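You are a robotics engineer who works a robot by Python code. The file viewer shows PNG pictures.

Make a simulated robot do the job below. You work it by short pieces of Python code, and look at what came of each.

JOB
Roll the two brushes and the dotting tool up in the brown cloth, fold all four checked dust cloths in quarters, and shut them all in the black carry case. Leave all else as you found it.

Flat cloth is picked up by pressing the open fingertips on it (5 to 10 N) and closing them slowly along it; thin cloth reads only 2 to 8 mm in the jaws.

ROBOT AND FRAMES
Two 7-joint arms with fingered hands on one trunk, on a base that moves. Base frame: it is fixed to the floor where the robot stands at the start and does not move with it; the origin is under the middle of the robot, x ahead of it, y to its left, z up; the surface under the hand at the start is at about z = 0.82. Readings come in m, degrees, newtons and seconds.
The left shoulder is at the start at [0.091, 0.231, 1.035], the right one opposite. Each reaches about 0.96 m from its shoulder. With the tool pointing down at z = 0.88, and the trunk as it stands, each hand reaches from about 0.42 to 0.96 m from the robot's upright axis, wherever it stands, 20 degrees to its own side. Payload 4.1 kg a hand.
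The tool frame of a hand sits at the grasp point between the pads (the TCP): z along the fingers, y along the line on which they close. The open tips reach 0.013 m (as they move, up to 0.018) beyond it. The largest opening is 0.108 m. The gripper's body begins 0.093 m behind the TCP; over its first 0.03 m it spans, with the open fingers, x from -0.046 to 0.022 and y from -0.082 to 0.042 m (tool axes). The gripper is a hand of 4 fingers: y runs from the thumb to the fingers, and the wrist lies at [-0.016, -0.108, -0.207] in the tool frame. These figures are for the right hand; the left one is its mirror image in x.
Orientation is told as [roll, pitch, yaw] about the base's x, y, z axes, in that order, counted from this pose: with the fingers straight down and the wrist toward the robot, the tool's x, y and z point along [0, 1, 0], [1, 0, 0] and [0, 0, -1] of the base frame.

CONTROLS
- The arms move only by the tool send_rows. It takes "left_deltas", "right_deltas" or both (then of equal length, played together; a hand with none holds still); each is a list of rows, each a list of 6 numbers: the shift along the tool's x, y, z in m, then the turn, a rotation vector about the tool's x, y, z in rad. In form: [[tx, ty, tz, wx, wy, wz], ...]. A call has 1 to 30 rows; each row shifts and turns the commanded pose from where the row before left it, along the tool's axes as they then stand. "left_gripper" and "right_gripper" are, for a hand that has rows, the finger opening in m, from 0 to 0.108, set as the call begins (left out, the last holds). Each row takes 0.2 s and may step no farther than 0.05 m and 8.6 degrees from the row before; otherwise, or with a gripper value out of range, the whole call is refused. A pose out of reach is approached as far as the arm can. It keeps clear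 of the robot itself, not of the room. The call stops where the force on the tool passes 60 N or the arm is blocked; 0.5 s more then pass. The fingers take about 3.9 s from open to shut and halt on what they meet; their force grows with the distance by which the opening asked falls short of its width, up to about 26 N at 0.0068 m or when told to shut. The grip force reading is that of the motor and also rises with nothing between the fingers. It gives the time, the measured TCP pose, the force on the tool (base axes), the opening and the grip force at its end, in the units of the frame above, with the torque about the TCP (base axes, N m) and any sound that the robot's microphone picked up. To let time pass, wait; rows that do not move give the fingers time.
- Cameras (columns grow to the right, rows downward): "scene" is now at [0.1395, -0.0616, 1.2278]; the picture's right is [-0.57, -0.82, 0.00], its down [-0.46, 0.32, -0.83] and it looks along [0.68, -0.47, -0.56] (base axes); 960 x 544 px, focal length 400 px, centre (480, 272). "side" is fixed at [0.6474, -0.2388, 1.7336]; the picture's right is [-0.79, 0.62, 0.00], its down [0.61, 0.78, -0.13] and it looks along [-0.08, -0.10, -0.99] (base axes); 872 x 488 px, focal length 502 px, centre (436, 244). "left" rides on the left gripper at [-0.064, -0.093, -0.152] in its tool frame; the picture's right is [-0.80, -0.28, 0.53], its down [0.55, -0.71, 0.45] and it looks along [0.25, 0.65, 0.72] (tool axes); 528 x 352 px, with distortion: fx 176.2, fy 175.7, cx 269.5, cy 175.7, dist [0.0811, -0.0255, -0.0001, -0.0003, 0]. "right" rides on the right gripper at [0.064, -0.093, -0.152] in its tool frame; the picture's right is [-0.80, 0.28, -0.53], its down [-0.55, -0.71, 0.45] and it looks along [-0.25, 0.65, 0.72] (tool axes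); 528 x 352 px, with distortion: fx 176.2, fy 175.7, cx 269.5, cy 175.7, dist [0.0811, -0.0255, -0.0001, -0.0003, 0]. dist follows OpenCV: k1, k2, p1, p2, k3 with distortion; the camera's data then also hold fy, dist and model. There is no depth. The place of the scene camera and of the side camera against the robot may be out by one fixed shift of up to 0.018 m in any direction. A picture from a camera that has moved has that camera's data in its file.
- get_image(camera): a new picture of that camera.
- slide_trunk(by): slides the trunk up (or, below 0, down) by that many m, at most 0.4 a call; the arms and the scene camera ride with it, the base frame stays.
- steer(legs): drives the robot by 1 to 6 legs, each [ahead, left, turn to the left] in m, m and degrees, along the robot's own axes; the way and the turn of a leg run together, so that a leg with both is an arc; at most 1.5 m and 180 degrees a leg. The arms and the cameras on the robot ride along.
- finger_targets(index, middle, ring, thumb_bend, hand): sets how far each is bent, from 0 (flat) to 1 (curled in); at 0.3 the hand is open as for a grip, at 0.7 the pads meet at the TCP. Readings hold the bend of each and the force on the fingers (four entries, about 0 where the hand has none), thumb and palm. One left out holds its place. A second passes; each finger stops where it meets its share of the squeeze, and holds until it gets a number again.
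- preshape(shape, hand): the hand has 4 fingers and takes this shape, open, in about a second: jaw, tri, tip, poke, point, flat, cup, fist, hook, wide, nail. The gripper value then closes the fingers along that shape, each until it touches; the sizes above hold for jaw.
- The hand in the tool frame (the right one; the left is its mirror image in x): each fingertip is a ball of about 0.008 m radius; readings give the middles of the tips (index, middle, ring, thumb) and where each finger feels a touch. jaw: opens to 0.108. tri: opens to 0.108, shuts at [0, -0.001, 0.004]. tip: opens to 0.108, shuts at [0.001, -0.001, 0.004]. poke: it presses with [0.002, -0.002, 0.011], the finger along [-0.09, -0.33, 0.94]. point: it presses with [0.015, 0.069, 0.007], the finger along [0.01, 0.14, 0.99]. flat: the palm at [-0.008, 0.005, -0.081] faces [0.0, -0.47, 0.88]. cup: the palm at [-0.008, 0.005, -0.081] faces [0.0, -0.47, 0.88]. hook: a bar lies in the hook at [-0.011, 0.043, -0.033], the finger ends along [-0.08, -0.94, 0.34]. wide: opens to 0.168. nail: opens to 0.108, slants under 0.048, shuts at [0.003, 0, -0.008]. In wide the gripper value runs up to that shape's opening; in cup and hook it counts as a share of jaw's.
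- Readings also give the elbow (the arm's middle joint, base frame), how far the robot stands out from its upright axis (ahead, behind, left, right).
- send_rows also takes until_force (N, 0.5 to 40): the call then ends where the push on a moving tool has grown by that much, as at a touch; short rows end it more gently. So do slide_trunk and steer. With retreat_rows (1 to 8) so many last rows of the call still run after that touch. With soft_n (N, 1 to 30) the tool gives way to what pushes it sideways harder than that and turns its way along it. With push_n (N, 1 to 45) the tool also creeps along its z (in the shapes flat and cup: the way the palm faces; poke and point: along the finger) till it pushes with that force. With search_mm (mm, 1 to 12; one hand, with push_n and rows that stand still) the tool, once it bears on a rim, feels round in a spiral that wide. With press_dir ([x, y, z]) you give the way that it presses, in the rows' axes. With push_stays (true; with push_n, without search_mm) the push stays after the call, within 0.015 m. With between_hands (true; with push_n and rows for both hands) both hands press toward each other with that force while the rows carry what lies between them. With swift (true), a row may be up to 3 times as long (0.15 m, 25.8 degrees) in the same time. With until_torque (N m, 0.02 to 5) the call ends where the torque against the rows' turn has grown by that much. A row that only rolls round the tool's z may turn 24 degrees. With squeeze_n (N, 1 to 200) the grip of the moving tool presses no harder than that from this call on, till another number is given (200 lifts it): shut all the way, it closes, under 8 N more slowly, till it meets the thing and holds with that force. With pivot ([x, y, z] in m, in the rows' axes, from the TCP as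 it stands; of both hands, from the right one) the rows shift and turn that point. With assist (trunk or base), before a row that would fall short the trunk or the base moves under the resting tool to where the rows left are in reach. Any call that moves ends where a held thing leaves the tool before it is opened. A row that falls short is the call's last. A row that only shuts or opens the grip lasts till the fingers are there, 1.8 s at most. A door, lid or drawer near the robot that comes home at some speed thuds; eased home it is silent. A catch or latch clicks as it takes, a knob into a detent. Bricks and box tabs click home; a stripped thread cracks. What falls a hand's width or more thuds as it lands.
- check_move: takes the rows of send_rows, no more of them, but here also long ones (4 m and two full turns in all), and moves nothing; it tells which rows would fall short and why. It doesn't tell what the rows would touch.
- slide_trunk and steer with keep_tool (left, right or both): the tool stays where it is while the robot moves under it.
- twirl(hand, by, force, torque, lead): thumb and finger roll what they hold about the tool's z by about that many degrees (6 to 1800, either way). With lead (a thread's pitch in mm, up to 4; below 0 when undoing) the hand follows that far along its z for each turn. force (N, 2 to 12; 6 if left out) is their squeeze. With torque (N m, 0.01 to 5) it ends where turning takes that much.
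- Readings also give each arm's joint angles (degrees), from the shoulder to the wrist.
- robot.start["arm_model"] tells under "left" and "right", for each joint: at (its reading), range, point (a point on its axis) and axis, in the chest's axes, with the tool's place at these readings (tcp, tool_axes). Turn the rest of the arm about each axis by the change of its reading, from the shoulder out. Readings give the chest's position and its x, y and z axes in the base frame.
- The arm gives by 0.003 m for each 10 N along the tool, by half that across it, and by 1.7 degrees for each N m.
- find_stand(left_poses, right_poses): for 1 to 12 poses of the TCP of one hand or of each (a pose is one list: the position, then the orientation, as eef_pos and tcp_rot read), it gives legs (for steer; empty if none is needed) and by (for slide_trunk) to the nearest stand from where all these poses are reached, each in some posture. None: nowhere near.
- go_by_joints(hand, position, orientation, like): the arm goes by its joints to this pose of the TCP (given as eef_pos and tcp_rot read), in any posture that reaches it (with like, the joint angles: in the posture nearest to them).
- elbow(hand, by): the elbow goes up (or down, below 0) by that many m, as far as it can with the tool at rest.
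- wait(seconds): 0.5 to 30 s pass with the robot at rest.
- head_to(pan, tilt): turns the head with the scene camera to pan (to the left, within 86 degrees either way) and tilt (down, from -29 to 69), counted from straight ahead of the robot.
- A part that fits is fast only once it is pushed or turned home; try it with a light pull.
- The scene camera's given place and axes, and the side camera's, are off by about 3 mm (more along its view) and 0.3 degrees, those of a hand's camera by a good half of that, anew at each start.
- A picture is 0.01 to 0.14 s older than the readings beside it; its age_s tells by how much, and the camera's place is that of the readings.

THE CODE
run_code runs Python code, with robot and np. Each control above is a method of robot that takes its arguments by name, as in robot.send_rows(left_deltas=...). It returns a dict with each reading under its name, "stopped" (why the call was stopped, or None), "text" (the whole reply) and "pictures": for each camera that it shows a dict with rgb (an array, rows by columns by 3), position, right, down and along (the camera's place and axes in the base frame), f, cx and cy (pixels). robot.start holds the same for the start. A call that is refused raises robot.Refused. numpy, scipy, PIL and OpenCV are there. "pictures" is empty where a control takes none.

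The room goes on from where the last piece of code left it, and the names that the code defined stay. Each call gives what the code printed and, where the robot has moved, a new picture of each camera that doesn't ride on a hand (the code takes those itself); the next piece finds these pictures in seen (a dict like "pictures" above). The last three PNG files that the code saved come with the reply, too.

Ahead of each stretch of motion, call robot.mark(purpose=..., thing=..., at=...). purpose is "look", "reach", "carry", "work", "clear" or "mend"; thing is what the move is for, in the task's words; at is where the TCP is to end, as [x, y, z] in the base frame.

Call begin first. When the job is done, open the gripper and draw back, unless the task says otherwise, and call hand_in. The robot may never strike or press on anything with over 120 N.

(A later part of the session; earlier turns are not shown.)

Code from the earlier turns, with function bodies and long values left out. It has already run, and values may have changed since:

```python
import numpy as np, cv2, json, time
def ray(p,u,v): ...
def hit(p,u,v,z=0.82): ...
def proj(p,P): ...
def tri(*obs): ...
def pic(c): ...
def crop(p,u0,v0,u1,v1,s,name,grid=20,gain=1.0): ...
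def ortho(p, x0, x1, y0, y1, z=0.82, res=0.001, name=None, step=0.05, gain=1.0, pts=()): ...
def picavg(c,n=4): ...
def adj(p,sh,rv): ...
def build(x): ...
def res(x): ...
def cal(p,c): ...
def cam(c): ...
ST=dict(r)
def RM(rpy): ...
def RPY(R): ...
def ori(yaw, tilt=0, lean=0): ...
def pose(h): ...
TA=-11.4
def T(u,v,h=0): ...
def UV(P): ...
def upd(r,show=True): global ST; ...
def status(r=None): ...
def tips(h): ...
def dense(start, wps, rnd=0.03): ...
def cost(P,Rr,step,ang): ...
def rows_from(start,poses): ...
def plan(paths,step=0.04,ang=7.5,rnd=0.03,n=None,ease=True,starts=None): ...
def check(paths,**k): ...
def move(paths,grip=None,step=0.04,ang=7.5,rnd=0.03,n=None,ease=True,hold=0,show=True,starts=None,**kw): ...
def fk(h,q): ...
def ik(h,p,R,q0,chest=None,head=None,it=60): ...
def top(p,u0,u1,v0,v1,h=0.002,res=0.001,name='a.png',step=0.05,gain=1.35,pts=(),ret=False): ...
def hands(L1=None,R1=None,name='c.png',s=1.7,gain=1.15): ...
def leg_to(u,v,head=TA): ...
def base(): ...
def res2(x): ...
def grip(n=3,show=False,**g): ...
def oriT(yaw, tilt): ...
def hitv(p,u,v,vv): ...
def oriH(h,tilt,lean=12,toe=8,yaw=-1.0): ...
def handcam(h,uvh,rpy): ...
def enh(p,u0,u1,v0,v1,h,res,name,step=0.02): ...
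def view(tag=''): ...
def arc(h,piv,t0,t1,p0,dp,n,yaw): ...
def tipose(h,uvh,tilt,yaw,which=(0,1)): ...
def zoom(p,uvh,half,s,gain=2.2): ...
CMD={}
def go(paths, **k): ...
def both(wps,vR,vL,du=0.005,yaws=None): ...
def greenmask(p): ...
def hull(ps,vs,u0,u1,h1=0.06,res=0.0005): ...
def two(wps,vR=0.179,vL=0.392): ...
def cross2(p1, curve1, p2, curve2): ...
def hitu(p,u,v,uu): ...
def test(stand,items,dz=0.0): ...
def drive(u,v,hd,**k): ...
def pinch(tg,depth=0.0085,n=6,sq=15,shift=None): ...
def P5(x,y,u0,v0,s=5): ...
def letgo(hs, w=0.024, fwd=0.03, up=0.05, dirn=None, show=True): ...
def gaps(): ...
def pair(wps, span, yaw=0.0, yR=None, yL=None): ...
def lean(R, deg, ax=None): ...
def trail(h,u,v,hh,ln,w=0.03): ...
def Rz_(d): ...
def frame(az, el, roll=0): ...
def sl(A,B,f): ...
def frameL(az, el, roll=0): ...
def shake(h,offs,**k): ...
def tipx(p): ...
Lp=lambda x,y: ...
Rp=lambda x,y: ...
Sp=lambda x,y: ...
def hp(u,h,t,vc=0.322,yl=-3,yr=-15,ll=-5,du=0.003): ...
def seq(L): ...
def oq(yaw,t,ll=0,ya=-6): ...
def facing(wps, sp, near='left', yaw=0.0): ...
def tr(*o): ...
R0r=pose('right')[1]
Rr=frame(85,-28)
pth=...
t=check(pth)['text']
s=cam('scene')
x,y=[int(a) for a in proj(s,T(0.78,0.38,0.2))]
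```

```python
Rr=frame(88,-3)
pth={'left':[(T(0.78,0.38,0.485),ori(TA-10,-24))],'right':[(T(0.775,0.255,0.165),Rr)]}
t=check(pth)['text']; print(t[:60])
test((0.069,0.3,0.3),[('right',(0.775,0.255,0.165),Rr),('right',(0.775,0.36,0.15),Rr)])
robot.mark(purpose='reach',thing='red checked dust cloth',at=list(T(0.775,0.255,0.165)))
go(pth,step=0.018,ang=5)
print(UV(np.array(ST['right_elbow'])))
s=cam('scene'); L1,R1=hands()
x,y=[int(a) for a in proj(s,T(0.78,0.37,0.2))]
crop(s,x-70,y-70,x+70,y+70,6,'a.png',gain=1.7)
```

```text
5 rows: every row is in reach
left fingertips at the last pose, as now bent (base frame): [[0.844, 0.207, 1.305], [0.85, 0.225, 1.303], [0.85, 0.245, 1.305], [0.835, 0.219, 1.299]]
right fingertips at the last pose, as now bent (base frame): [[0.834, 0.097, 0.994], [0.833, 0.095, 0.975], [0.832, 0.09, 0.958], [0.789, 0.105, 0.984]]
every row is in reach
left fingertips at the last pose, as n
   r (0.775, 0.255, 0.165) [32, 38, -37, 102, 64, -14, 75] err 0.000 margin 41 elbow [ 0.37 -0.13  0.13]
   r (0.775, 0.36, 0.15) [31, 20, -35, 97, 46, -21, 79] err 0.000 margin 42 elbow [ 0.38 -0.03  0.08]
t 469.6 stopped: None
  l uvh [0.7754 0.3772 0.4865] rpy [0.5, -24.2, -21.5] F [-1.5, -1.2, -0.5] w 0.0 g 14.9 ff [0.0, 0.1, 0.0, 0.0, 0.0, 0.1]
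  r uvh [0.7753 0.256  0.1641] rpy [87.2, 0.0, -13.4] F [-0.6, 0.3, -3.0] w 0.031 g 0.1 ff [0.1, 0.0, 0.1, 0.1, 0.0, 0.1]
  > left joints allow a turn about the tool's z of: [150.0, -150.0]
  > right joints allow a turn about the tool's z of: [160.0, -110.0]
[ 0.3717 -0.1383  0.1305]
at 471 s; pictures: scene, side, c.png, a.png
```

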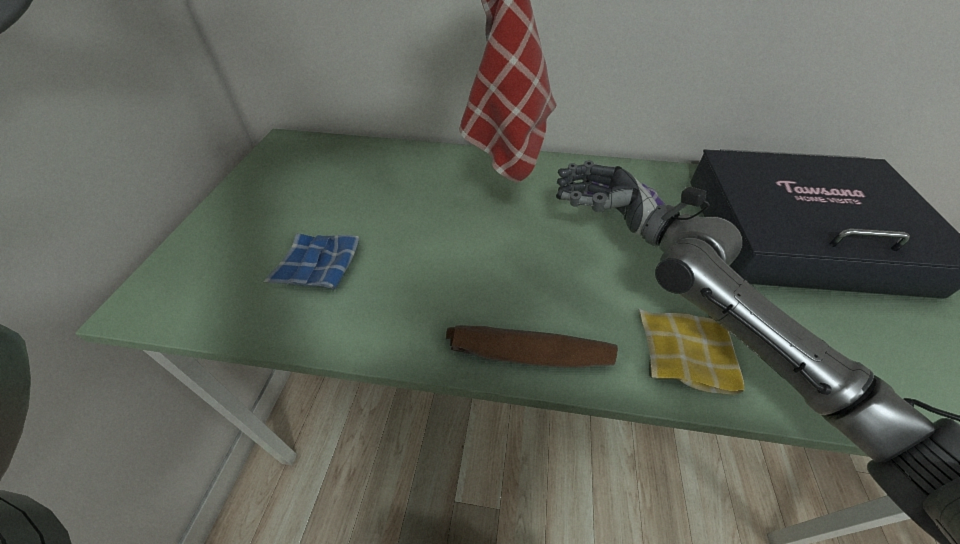

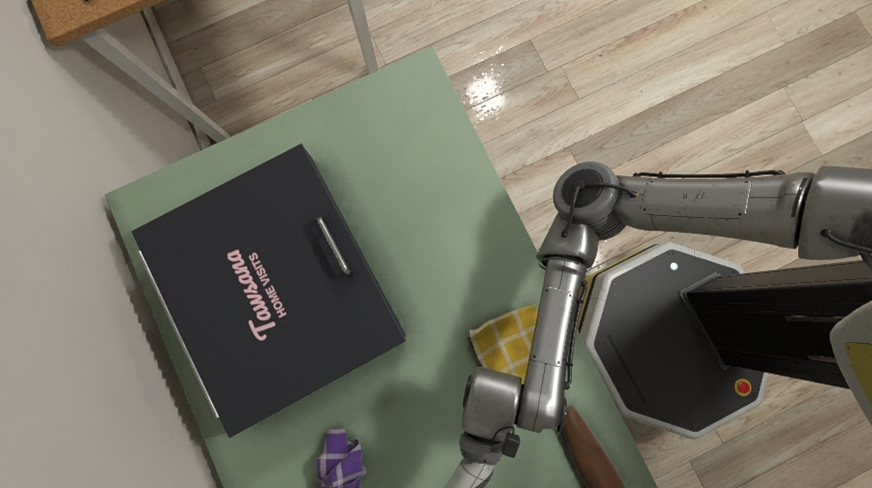

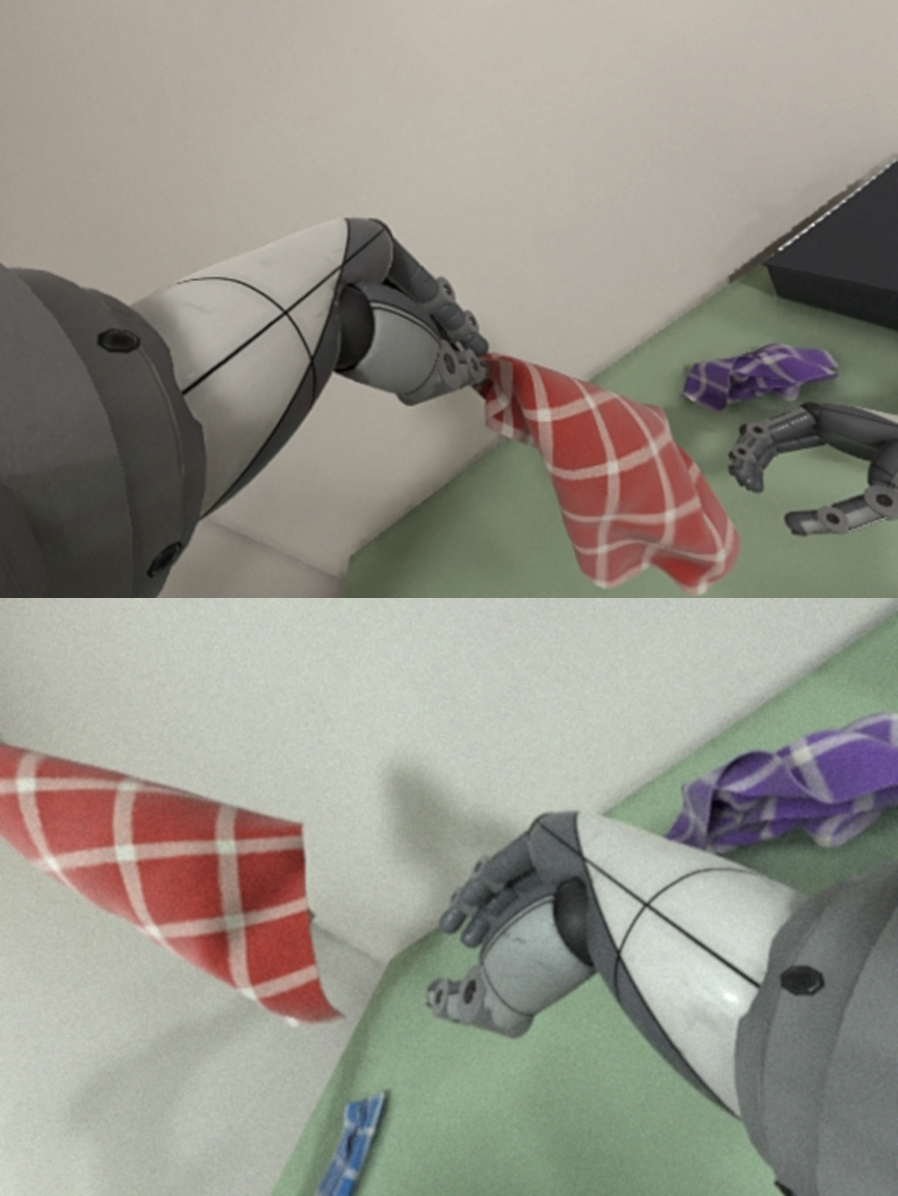

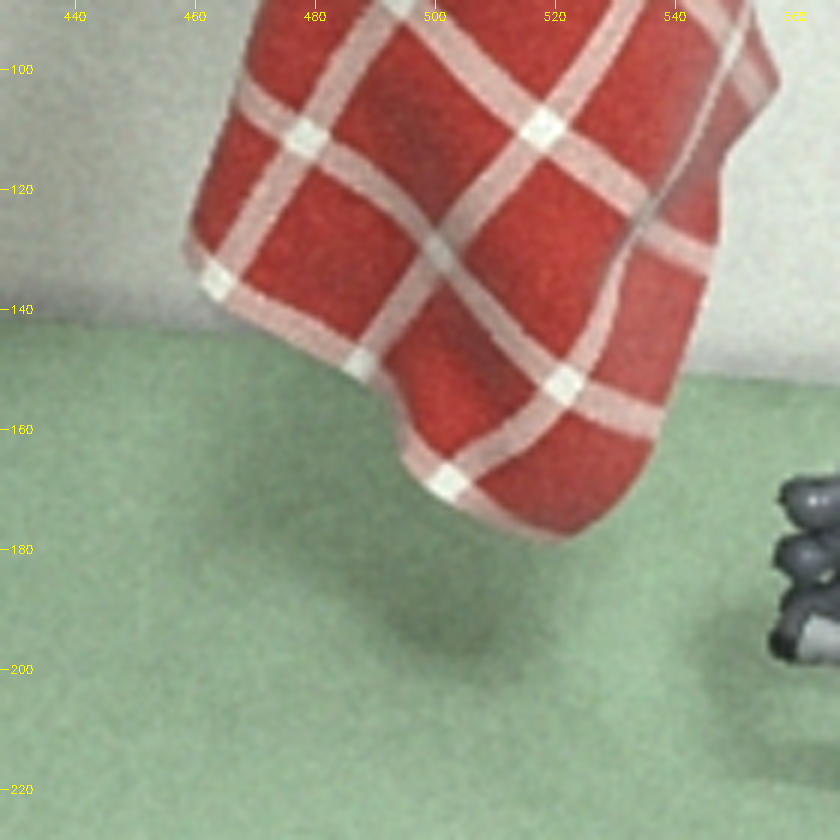

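```python
s=cam('scene'); L1=cam('left'); R1=cam('right')
crop(s,480,110,570,200,9,'a.png',grid=10,gain=1.7)
crop(R1,110,120,230,260,7,'b.png',grid=10,gain=1.1)
crop(L1,360,262,450,352,9,'c.png',grid=10,gain=1.2)
```

```text
at 471 s; pictures: a.png, b.png, c.png
```

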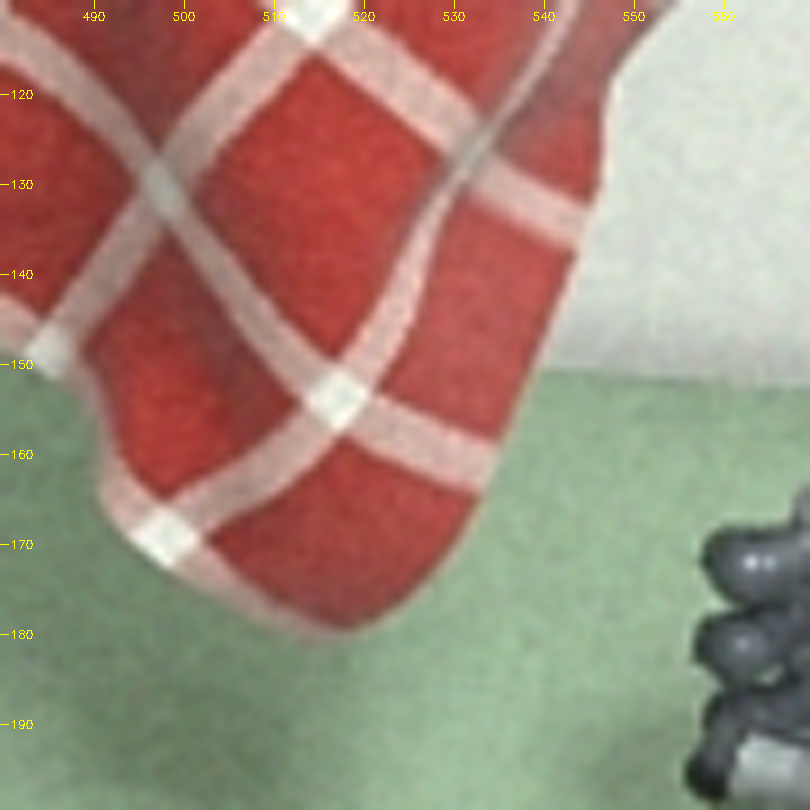

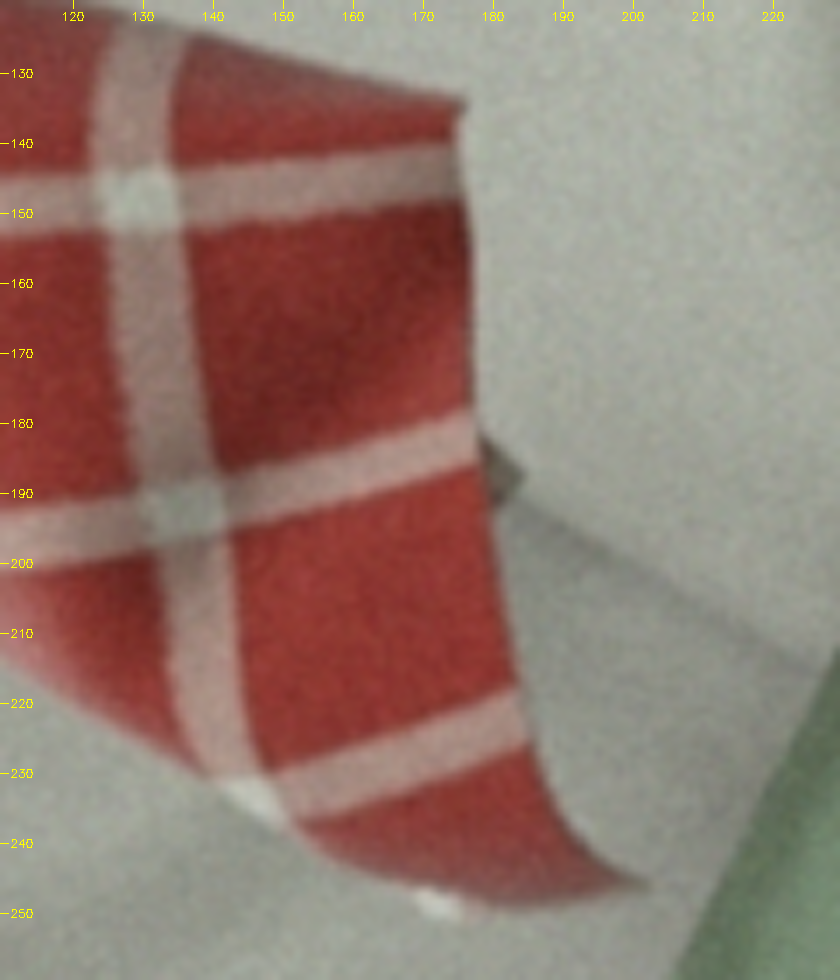

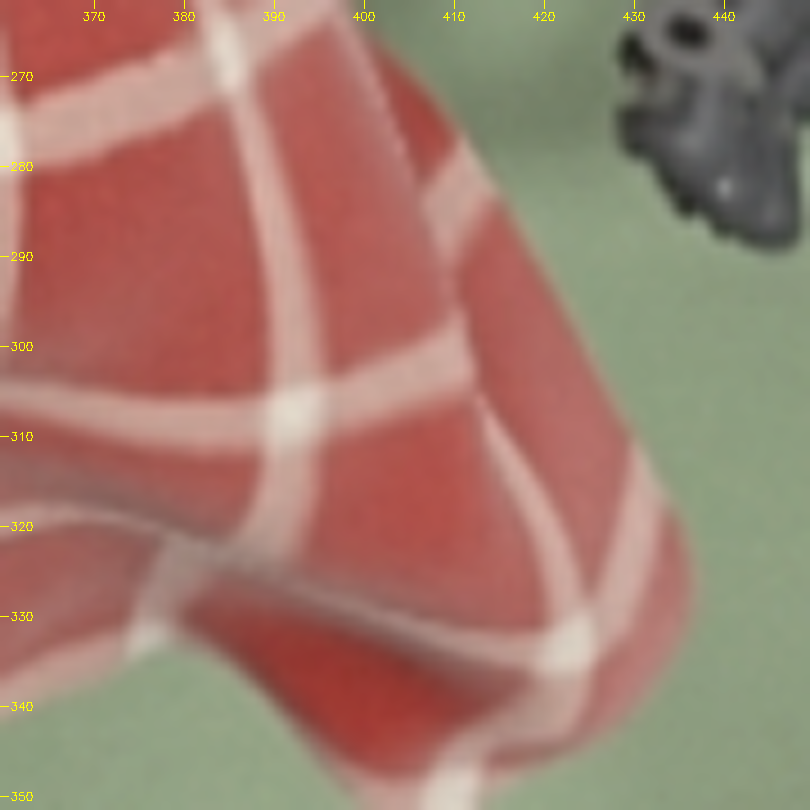

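```python
print('N1'); a=tr((s,534,161.5),(R1,184.5,221.5),(L1,432,314))
print('N2'); b=tr((s,544.5,135),(R1,177.5,181.5),(L1,413,280))
print('X11'); c=tr((s,517,153.5),(R1,145.5,233.5),(L1,423,333.5))
print('S1'); d=tr((s,498,169.5),(R1,172,248.5),(L1,409.5,349))
print('X12'); e=tr((s,532,126.5),(R1,135.5,192.5))
print('corner'); f=tr((s,520,178),(R1,203,246.5))
n=np.cross(b-c,a-c); print(n/np.linalg.norm(n)); n=np.cross(a-c,d-c); print(n/np.linalg.norm(n))
print(np.linalg.norm(a-f),np.linalg.norm(d-f),np.linalg.norm(a-c),np.linalg.norm(c-d))
```

```text
N1
[0.747 0.311 0.222] [0.0013 0.0009 0.0014]
N2
[0.775 0.299 0.251] [0.0015 0.001  0.0013]
X11
[0.729 0.337 0.245] [0.0011 0.0009 0.0013]
S1
[0.733 0.364 0.213] [0.0013 0.0004 0.0012]
X12
[0.754 0.32  0.276] [0.0005 0.0005]
corner
[0.742 0.331 0.191] [0.0026 0.0026]
[ 0.6266  0.7103 -0.3207]
[0.885  0.2944 0.3606]
0.03778858428578695 0.04091540301421512 0.03937129989852573 0.04250783360945259
at 471 s; pictures: none, as the robot has not moved
```

```python
test((0.069,0.3,0.3),[('right',(0.738,0.336,0.217),frame(az,el)) for az in (100,108) for el in (10,20,28)])
for el in (15,25):
    R=frame(105,el); print(UV(T(0.738,0.336,0.217)+R@np.array([-0.016,-0.108,-0.207])).round(3))
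```

```text
r (0.738, 0.336, 0.217) [50, 44, -64, 102, 73, 12, 86] err 0.000 margin 41 elbow [ 0.44 -0.14  0.21]
   r (0.738, 0.336, 0.217) [49, 41, -67, 99, 70, 24, 93] err 0.000 margin 45 elbow [ 0.44 -0.12  0.2 ]
   r (0.738, 0.336, 0.217) [48, 38, -68, 96, 69, 32, 97] err 0.000 margin 48 elbow [ 0.44 -0.11  0.18]
   r (0.738, 0.336, 0.217) [63, 46, -85, 95, 62, 30, 107] err 0.000 margin 49 elbow [ 0.48 -0.13  0.28]
   r (0.738, 0.336, 0.217) [59, 42, -83, 92, 62, 37, 110] err 0.000 margin 52 elbow [ 0.48 -0.11  0.25]
   r (0.738, 0.336, 0.217) [57, 39, -81, 89, 63, 42, 112] err 0.000 margin 54 elbow [ 0.47 -0.1   0.23]
[0.684 0.119 0.148]
[0.68  0.133 0.115]
at 471 s; pictures: none, as the robot has not moved
```

```python
Rr=frame(105,22)
pth={'right':[(T(0.76,0.262,0.205),sl(pose('right')[1],Rr,0.8)),(T(0.748,0.30,0.213),Rr),(T(0.739,0.332,0.216),Rr)]}
print(check(pth)['text'][:40])
robot.mark(purpose='reach',thing='red checked dust cloth',at=list(T(0.739,0.332,0.216)))
go(pth,grip={'right':0.058},step=0.015,ang=5,rnd=0.02)
print(UV(np.array(ST['right_elbow'])))
s=cam('scene'); L1=cam('left'); R1=cam('right')
crop(s,470,110,590,200,7,'a.png',grid=10,gain=1.7)
crop(R1,170,130,330,290,5,'b.png',grid=10,gain=1.1)
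crop(L1,350,242,480,352,7,'c.png',grid=10,gain=1.2)
```

```text
7 rows: every row is in reach
right fingertips at the last pose, as now bent (base frame): [[0.812, 0.182, 1.047], [0.812, 0.188, 1.029], [0.812, 0.19, 1.011], [0.766, 0.181, 1.037]]
every row is in reach
right fingertips a
t 473.9 stopped: None
  l uvh [0.7755 0.3774 0.4863] rpy [0.5, -24.2, -21.5] F [-1.4, -0.8, 0.0] w 0.0 g 15.2 ff [0.0, 0.0, 0.0, 0.0, 0.0, 0.0]
  r uvh [0.7391 0.333  0.2152] rpy [111.8, 0.0, 3.8] F [-0.2, 0.5, -4.8] w 0.0573 g 0.0 ff [0.0, 0.0, 0.1, 0.0, 0.0, 0.0]
  > right joints allow a turn about the tool's z of: [50.0, -80.0]
[ 0.4616 -0.1191  0.2305]
at 474 s; pictures: scene, side, a.png, b.png, c.png
```

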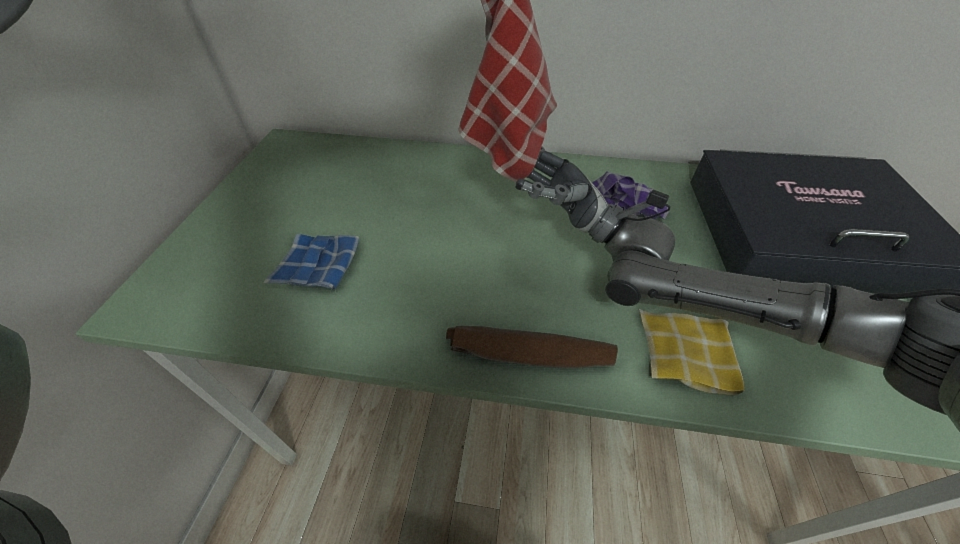

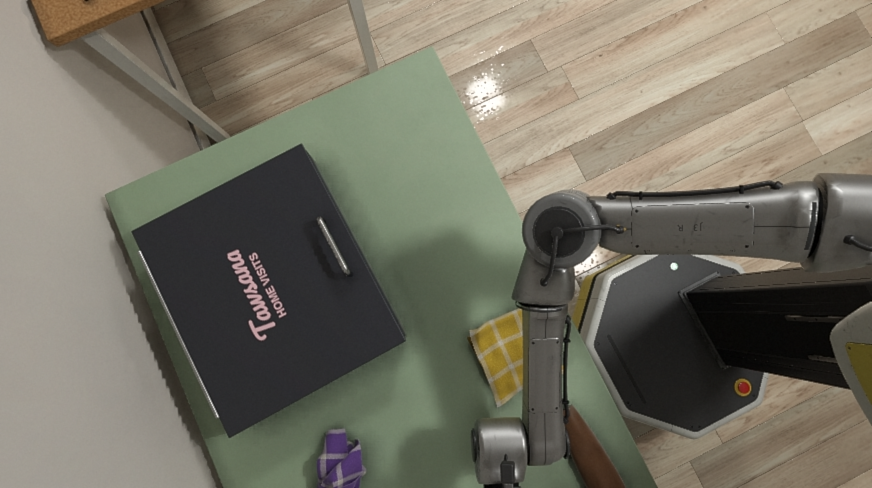

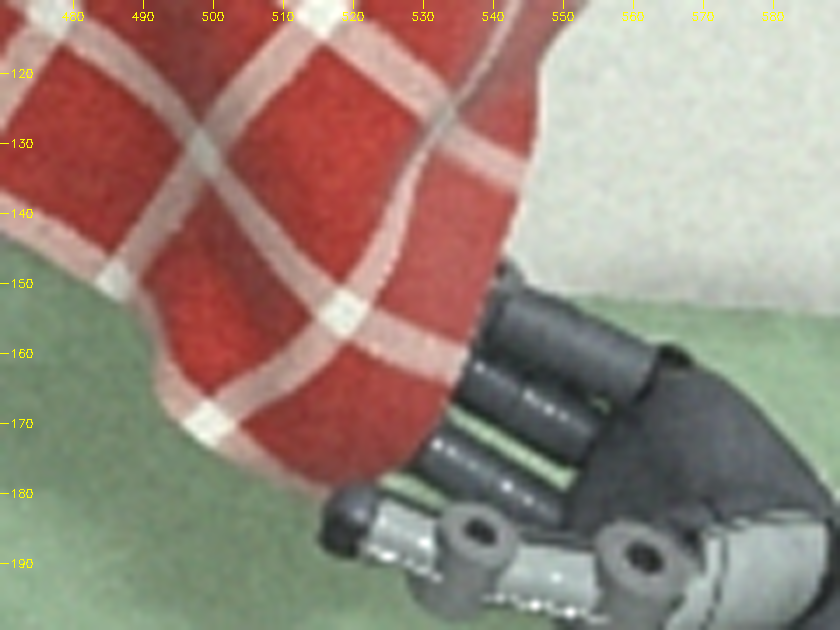

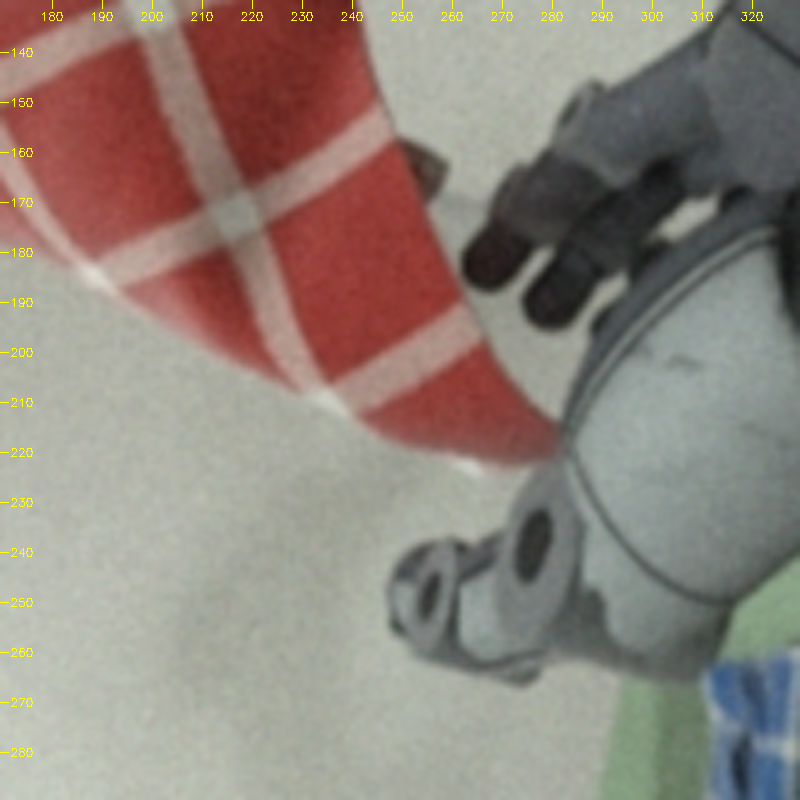

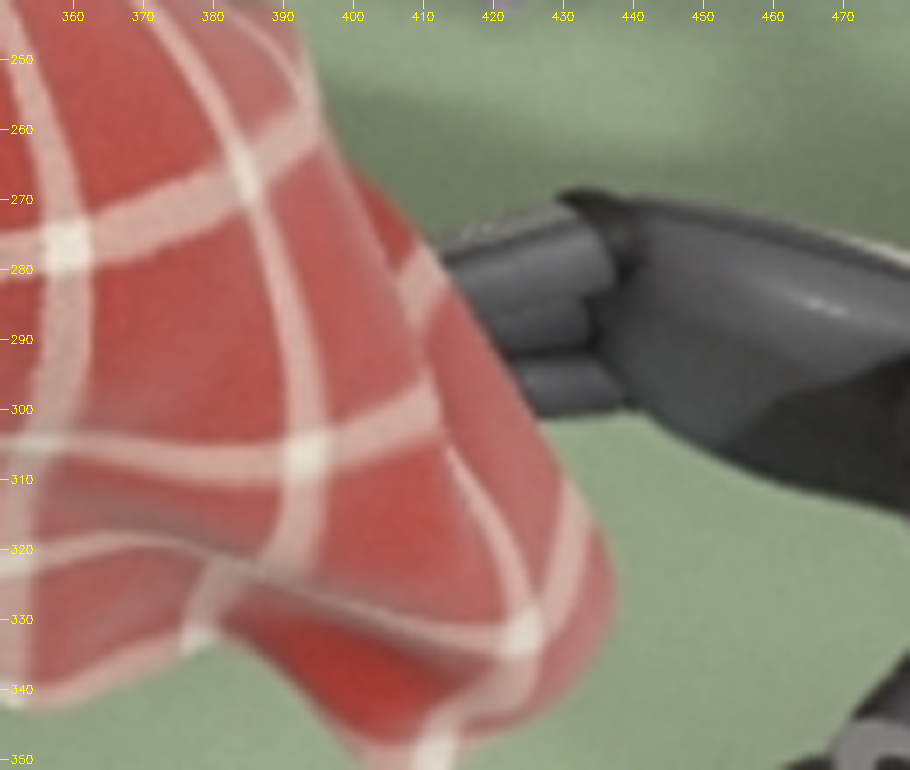

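```python
def tl(h,uvh):
    p,R=pose(h); q=R.T@(T(*uvh)-p); print('    tool',q.round(3)); return q
a=tr((s,535,162),(R1,263.5,193.5),(L1,432.5,313)); tl('right',a)
c=tr((s,518.5,154.5),(R1,235,210),(L1,424,332.5)); tl('right',c)
d=tr((s,499.5,170.5),(R1,263,222.5),(L1,411.5,348.5)); tl('right',d)
print('centre',tl('right',(a+d)/2))
```

```text
[0.747 0.309 0.222] [0.0014 0.0013 0.0014]
    tool [ 0.016  0.002 -0.021]
[0.729 0.335 0.245] [0.001  0.0012 0.0011]
    tool [ 0.026 -0.009  0.015]
[0.733 0.362 0.212] [0.0015 0.0008 0.0013]
    tool [-0.014  0.001  0.026]
    tool [0.001 0.002 0.003]
centre [0.0011 0.0016 0.0029]
at 474 s; pictures: none, as the robot has not moved
```

```python
robot.mark(purpose='reach',thing='red checked dust cloth',at=list(T(0.739,0.332,0.216)))
grip(n=9,right=0.0,squeeze_n=15); gaps()
s=cam('scene'); R1=cam('right')
crop(s,470,110,590,200,7,'a.png',grid=10,gain=1.7)
crop(R1,170,130,330,290,5,'b.png',grid=10,gain=1.1)
Ra=CMD['right'][1]; Rb=ori(TA+0,-15); La=CMD['left'][1]; Lb=frameL(-88,-12)
pth={'right':[(T(0.75,0.28,0.26),sl(Ra,Rb,0.3)),(T(0.765,0.235,0.34),sl(Ra,Rb,0.6)),(T(0.775,0.24,0.395),sl(Ra,Rb,0.85)),(T(0.78,0.27,0.405),Rb)],
     'left':[(T(0.775,0.43,0.45),sl(La,Lb,0.25)),(T(0.775,0.475,0.36),sl(La,Lb,0.55)),(T(0.775,0.465,0.26),sl(La,Lb,0.85)),(T(0.775,0.41,0.18),Lb)]}
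for a,b in zip(pth['left'],pth['right']): print(np.linalg.norm(a[0]-b[0]).round(3))
print(check(pth)['text'][:200])
test((0.069,0.3,0.3),[('left',(0.775,0.41,0.18),Lb),('right',(0.78,0.27,0.405),Rb)])
```

```text
gaps {'left': (0.014, 14.8), 'right': (0.012, 15.3)}
0.243
0.241
0.262
0.265
17 rows: every row is in reach
left fingertips at the last pose, as now bent (base frame): [[0.847, 0.239, 1.008], [0.846, 0.242, 0.99], [0.842, 0.253, 0.973], [0.833, 0.244, 1.001]]
right fingertips at the last pose, as now bent (base frame): [[0.823, 0.117, 1.222], [0.817, 0.099, 1.222], [0.813, 0.083, 1.226], [0.809, 0.112, 1.219]]
every row is in reach
left fingertips at the last pose, as now bent (base frame): [[0.847, 0.239, 1.008], [0.846, 0.242, 0.99], [0.842, 0.253, 0.973], [0.833, 0.244, 1.001]]
right fingertips at the la
   l (0.775, 0.41, 0.18) [40, 53, -49, 105, 63, -10, 85] err 0.000 margin 38 elbow [0.38 0.81 0.21]
   r (0.78, 0.27, 0.405) [107, 49, -83, 108, 60, -77, 89] err 0.000 margin 36 elbow [ 0.49 -0.06  0.55]
at 479 s; pictures: scene, side, a.png, b.png
```

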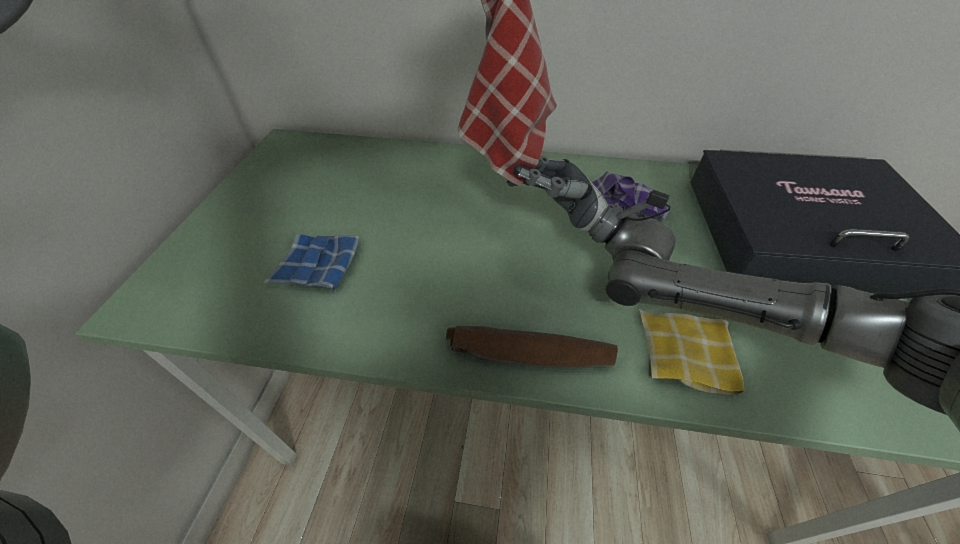

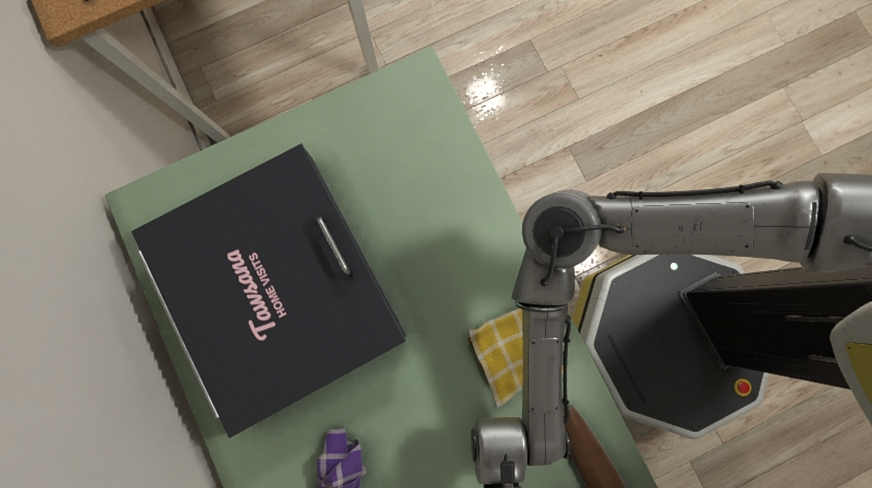

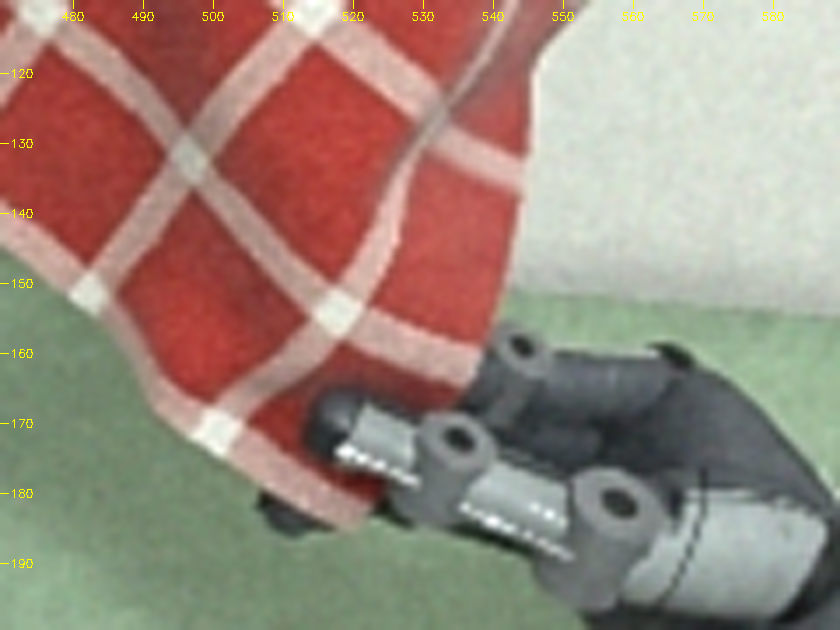

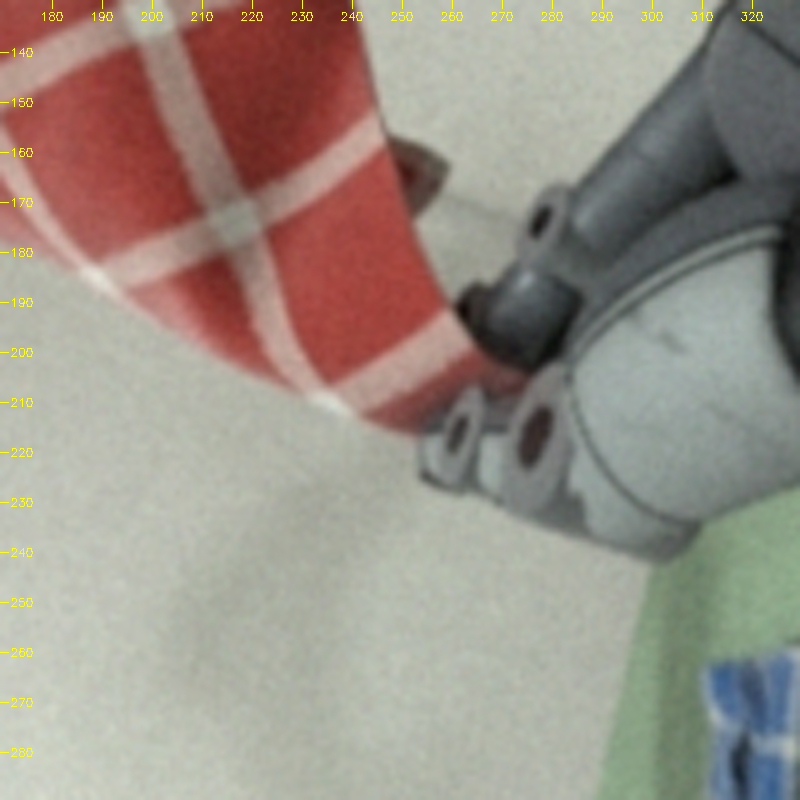

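```python
robot.mark(purpose='work',thing='red checked dust cloth',at=list(T(0.78,0.27,0.405)))
go(pth,step=0.03,ang=7,rnd=0.06,show=False); gaps()
go({'left':[(T(0.775,0.405,0.178),Lb)]},n=4,ease=False,grip={'left':0.055},show=False)
go({'left':[(T(0.775,0.46,0.178),Lb)]},step=0.02)
upd(robot.wait(seconds=3.0),show=False)
s=cam('scene'); L1,R1=hands()
x,y=[int(a) for a in proj(s,T(0.78,0.28,0.22))]
crop(s,x-80,max(0,y-110),x+80,y+100,5,'a.png',gain=1.7)
```

```text
gaps {'left': (0.0136, 15.2), 'right': (0.0114, 14.6)}
t 486.9 stopped: None
  l uvh [0.7733 0.4595 0.1804] rpy [-77.9, -0.3, -9.3] F [2.0, 4.1, -1.9] w 0.0549 g 0.1 ff [0.1, 0.1, 0.0, 0.0, 0.1, 0.0]
  r uvh [0.7798 0.2706 0.4041] rpy [0.1, -14.9, -11.4] F [-0.8, 0.4, -1.7] w 0.0 g 14.4 ff [0.0, 0.1, 0.0, 0.1, 0.1, 0.0]
  > left joints allow a turn about the tool's z of: [110.0, -160.0]
at 491 s; pictures: scene, side, c.png, a.png
```

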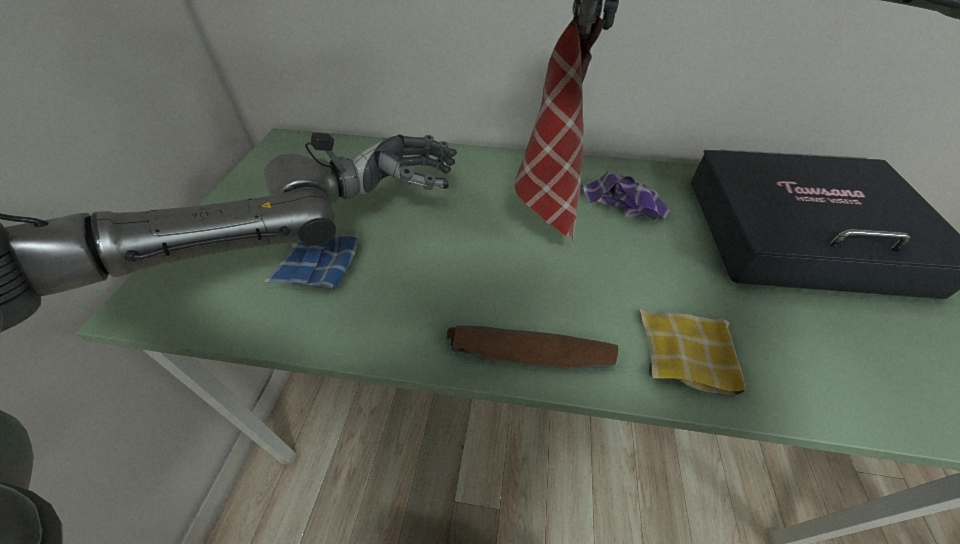

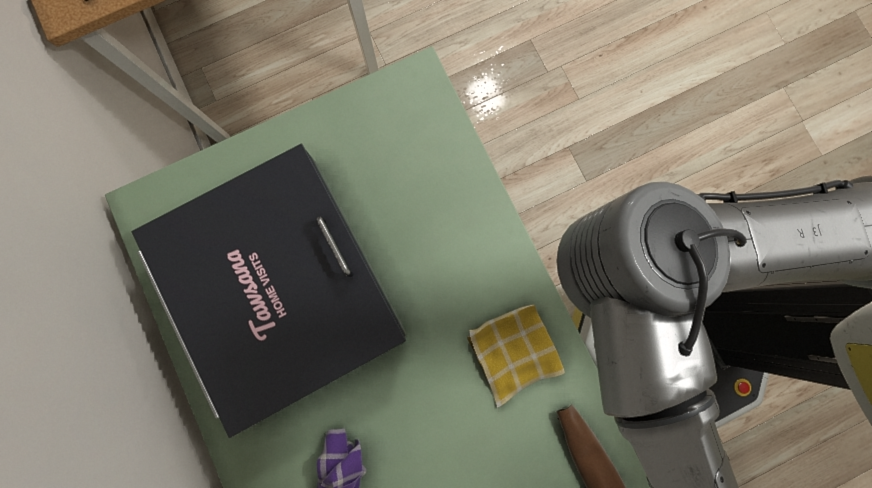

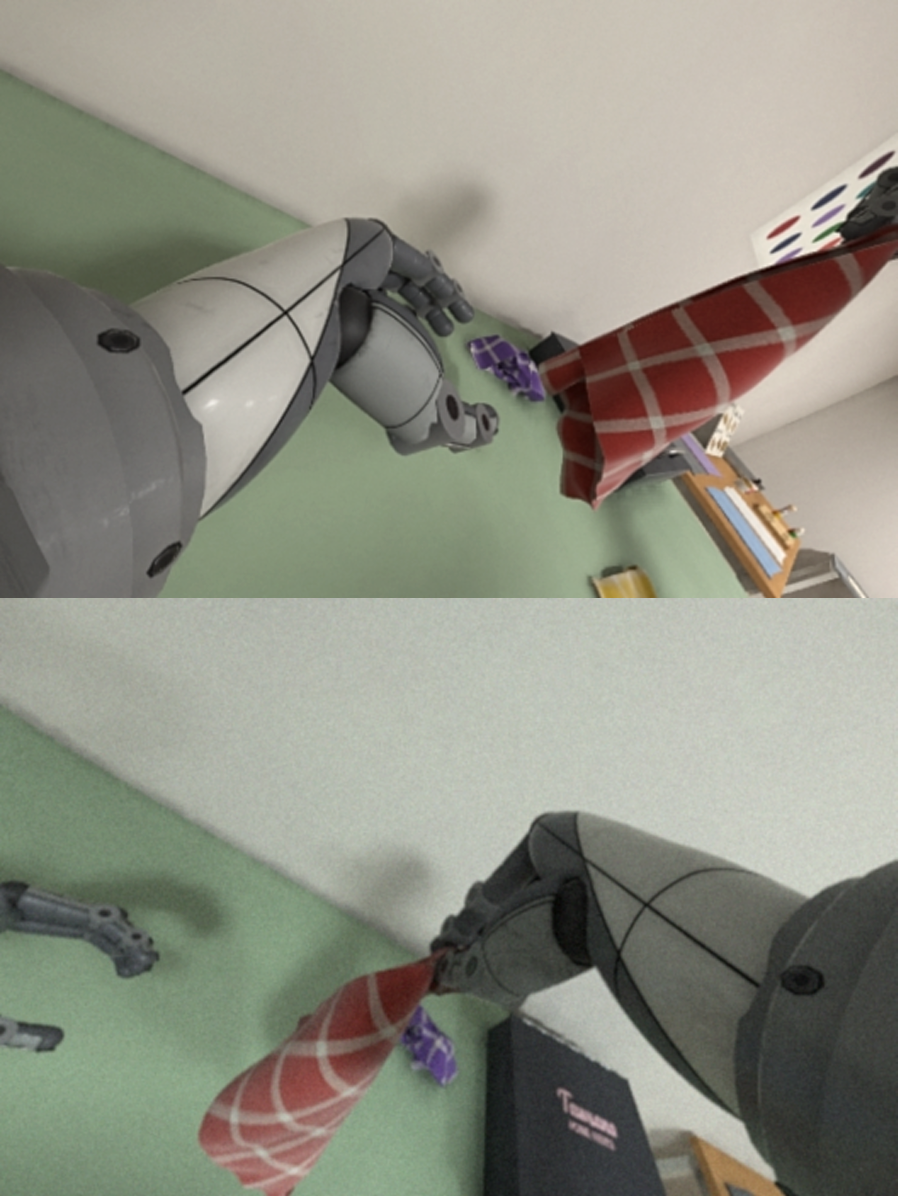

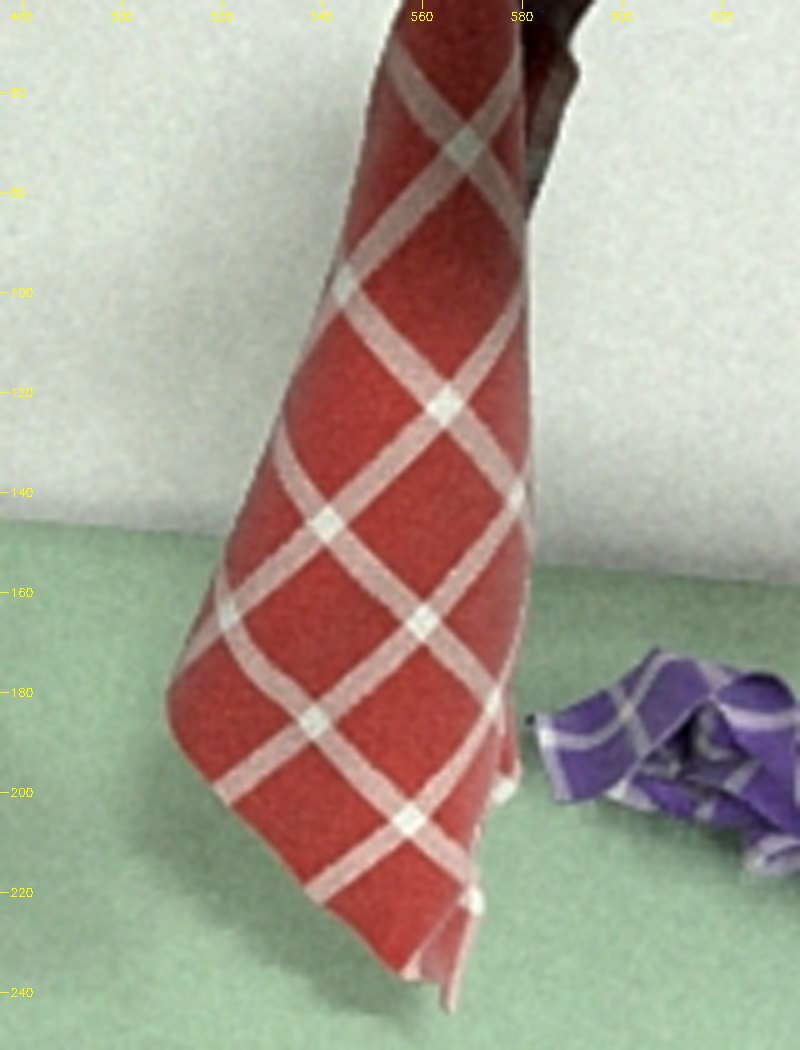

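```python
crop(L1,300,140,460,310,6,'a.png',grid=10,gain=1.5)
crop(R1,105,200,265,352,6,'b.png',grid=10,gain=1.2)
```

```text
at 491 s; pictures: a.png, b.png
```

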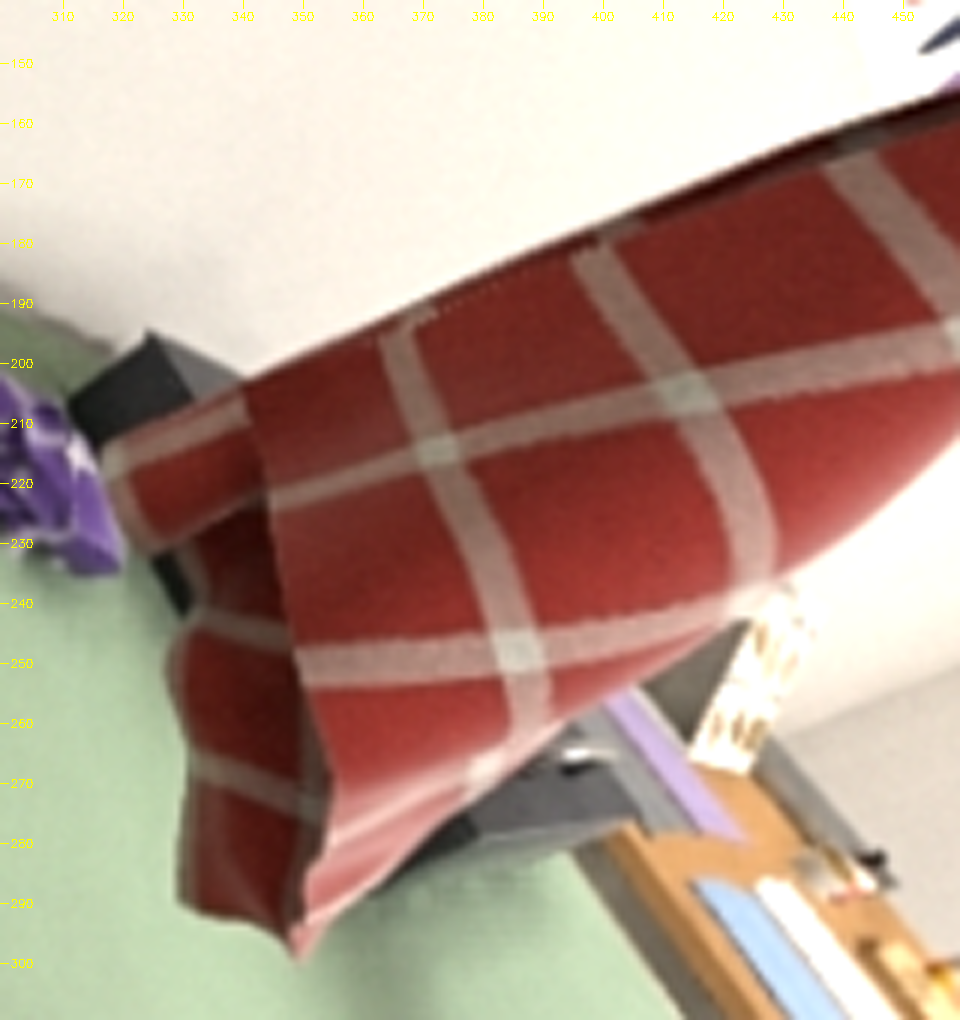

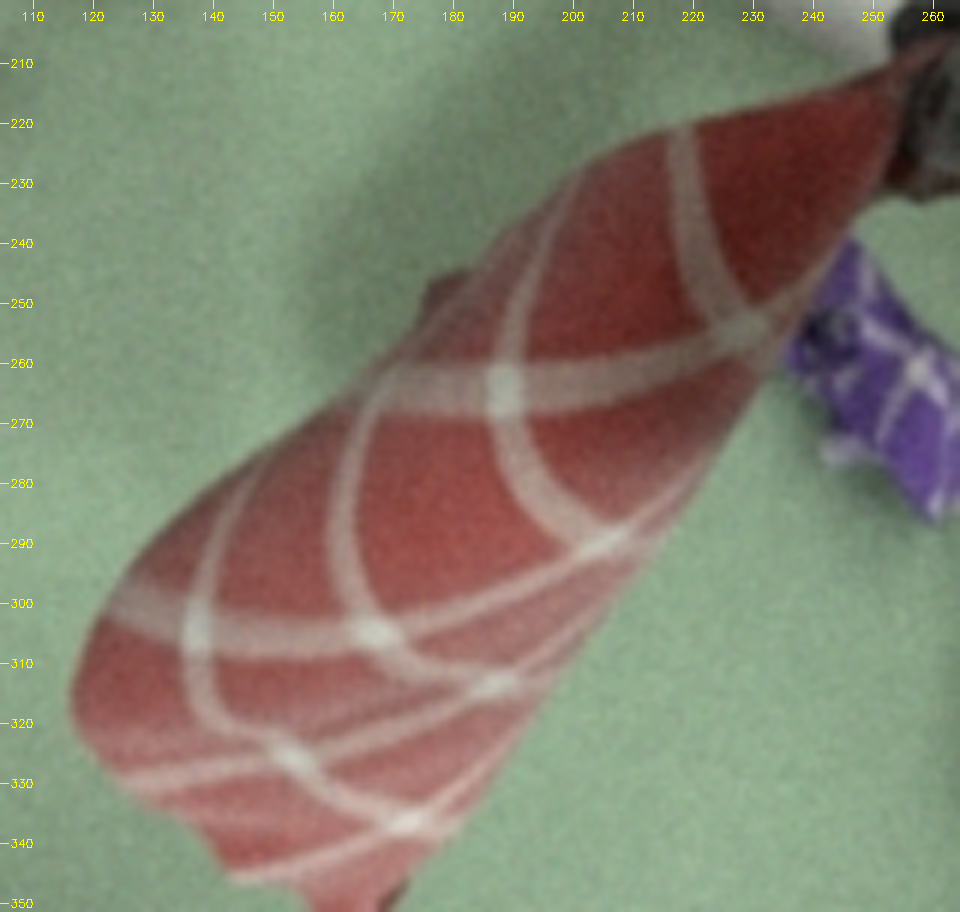

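```python
def onray(p,x,y,C,d):
    r=ray(p,x,y); o=p['position']-T(*C); b=r@o; q=b*b-(o@o-d*d)
    if q<0: print('   none',np.sqrt(-q).round(3)); return [UV(p['position']-b*r)]
    return [UV(p['position']+(-b+s_*np.sqrt(q))*r) for s_ in (-1,1)]
e3=tr((L1,355.5,279),(s,520,200.5),(R1,124,330))
e2=tr((L1,350.5,250.5),(R1,122,300))
x21=tr((L1,386.5,248),(R1,137.5,304),(s,520.5,164))
for e1 in onray(L1,344.5,223,e2,0.0445):
    print('e1',e1.round(3),[q.round(3) for q in onray(L1,340,203,e1,0.040)],[np.linalg.norm(T(*q)-pose('right')[0]).round(3) for q in onray(L1,340,203,e1,0.040)])
print('SS',[q.round(3) for q in onray(L1,317,215,UV(pose('right')[0]),0.247)])
print('NN',[q.round(3) for q in onray(L1,340,203,UV(pose('right')[0]),0.247)])
```

```text
[0.709 0.323 0.174] [0.0019 0.006  0.0067]
[0.733 0.34  0.192] [0.0039 0.0039]
[0.723 0.328 0.229] [0.0018 0.0061 0.0056]
e1 [0.758 0.37  0.214] [array([0.765, 0.405, 0.231]), array([0.792, 0.349, 0.218])] [np.float64(0.22), np.float64(0.203)]
e1 [0.774 0.326 0.201] [array([0.787, 0.359, 0.22 ]), array([0.81 , 0.311, 0.209])] [np.float64(0.205), np.float64(0.202)]
SS [array([0.763, 0.416, 0.205]), array([0.816, 0.311, 0.163])]
NN [array([0.741, 0.453, 0.243]), array([0.863, 0.201, 0.183])]
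at 491 s; pictures: none, as the robot has not moved
```

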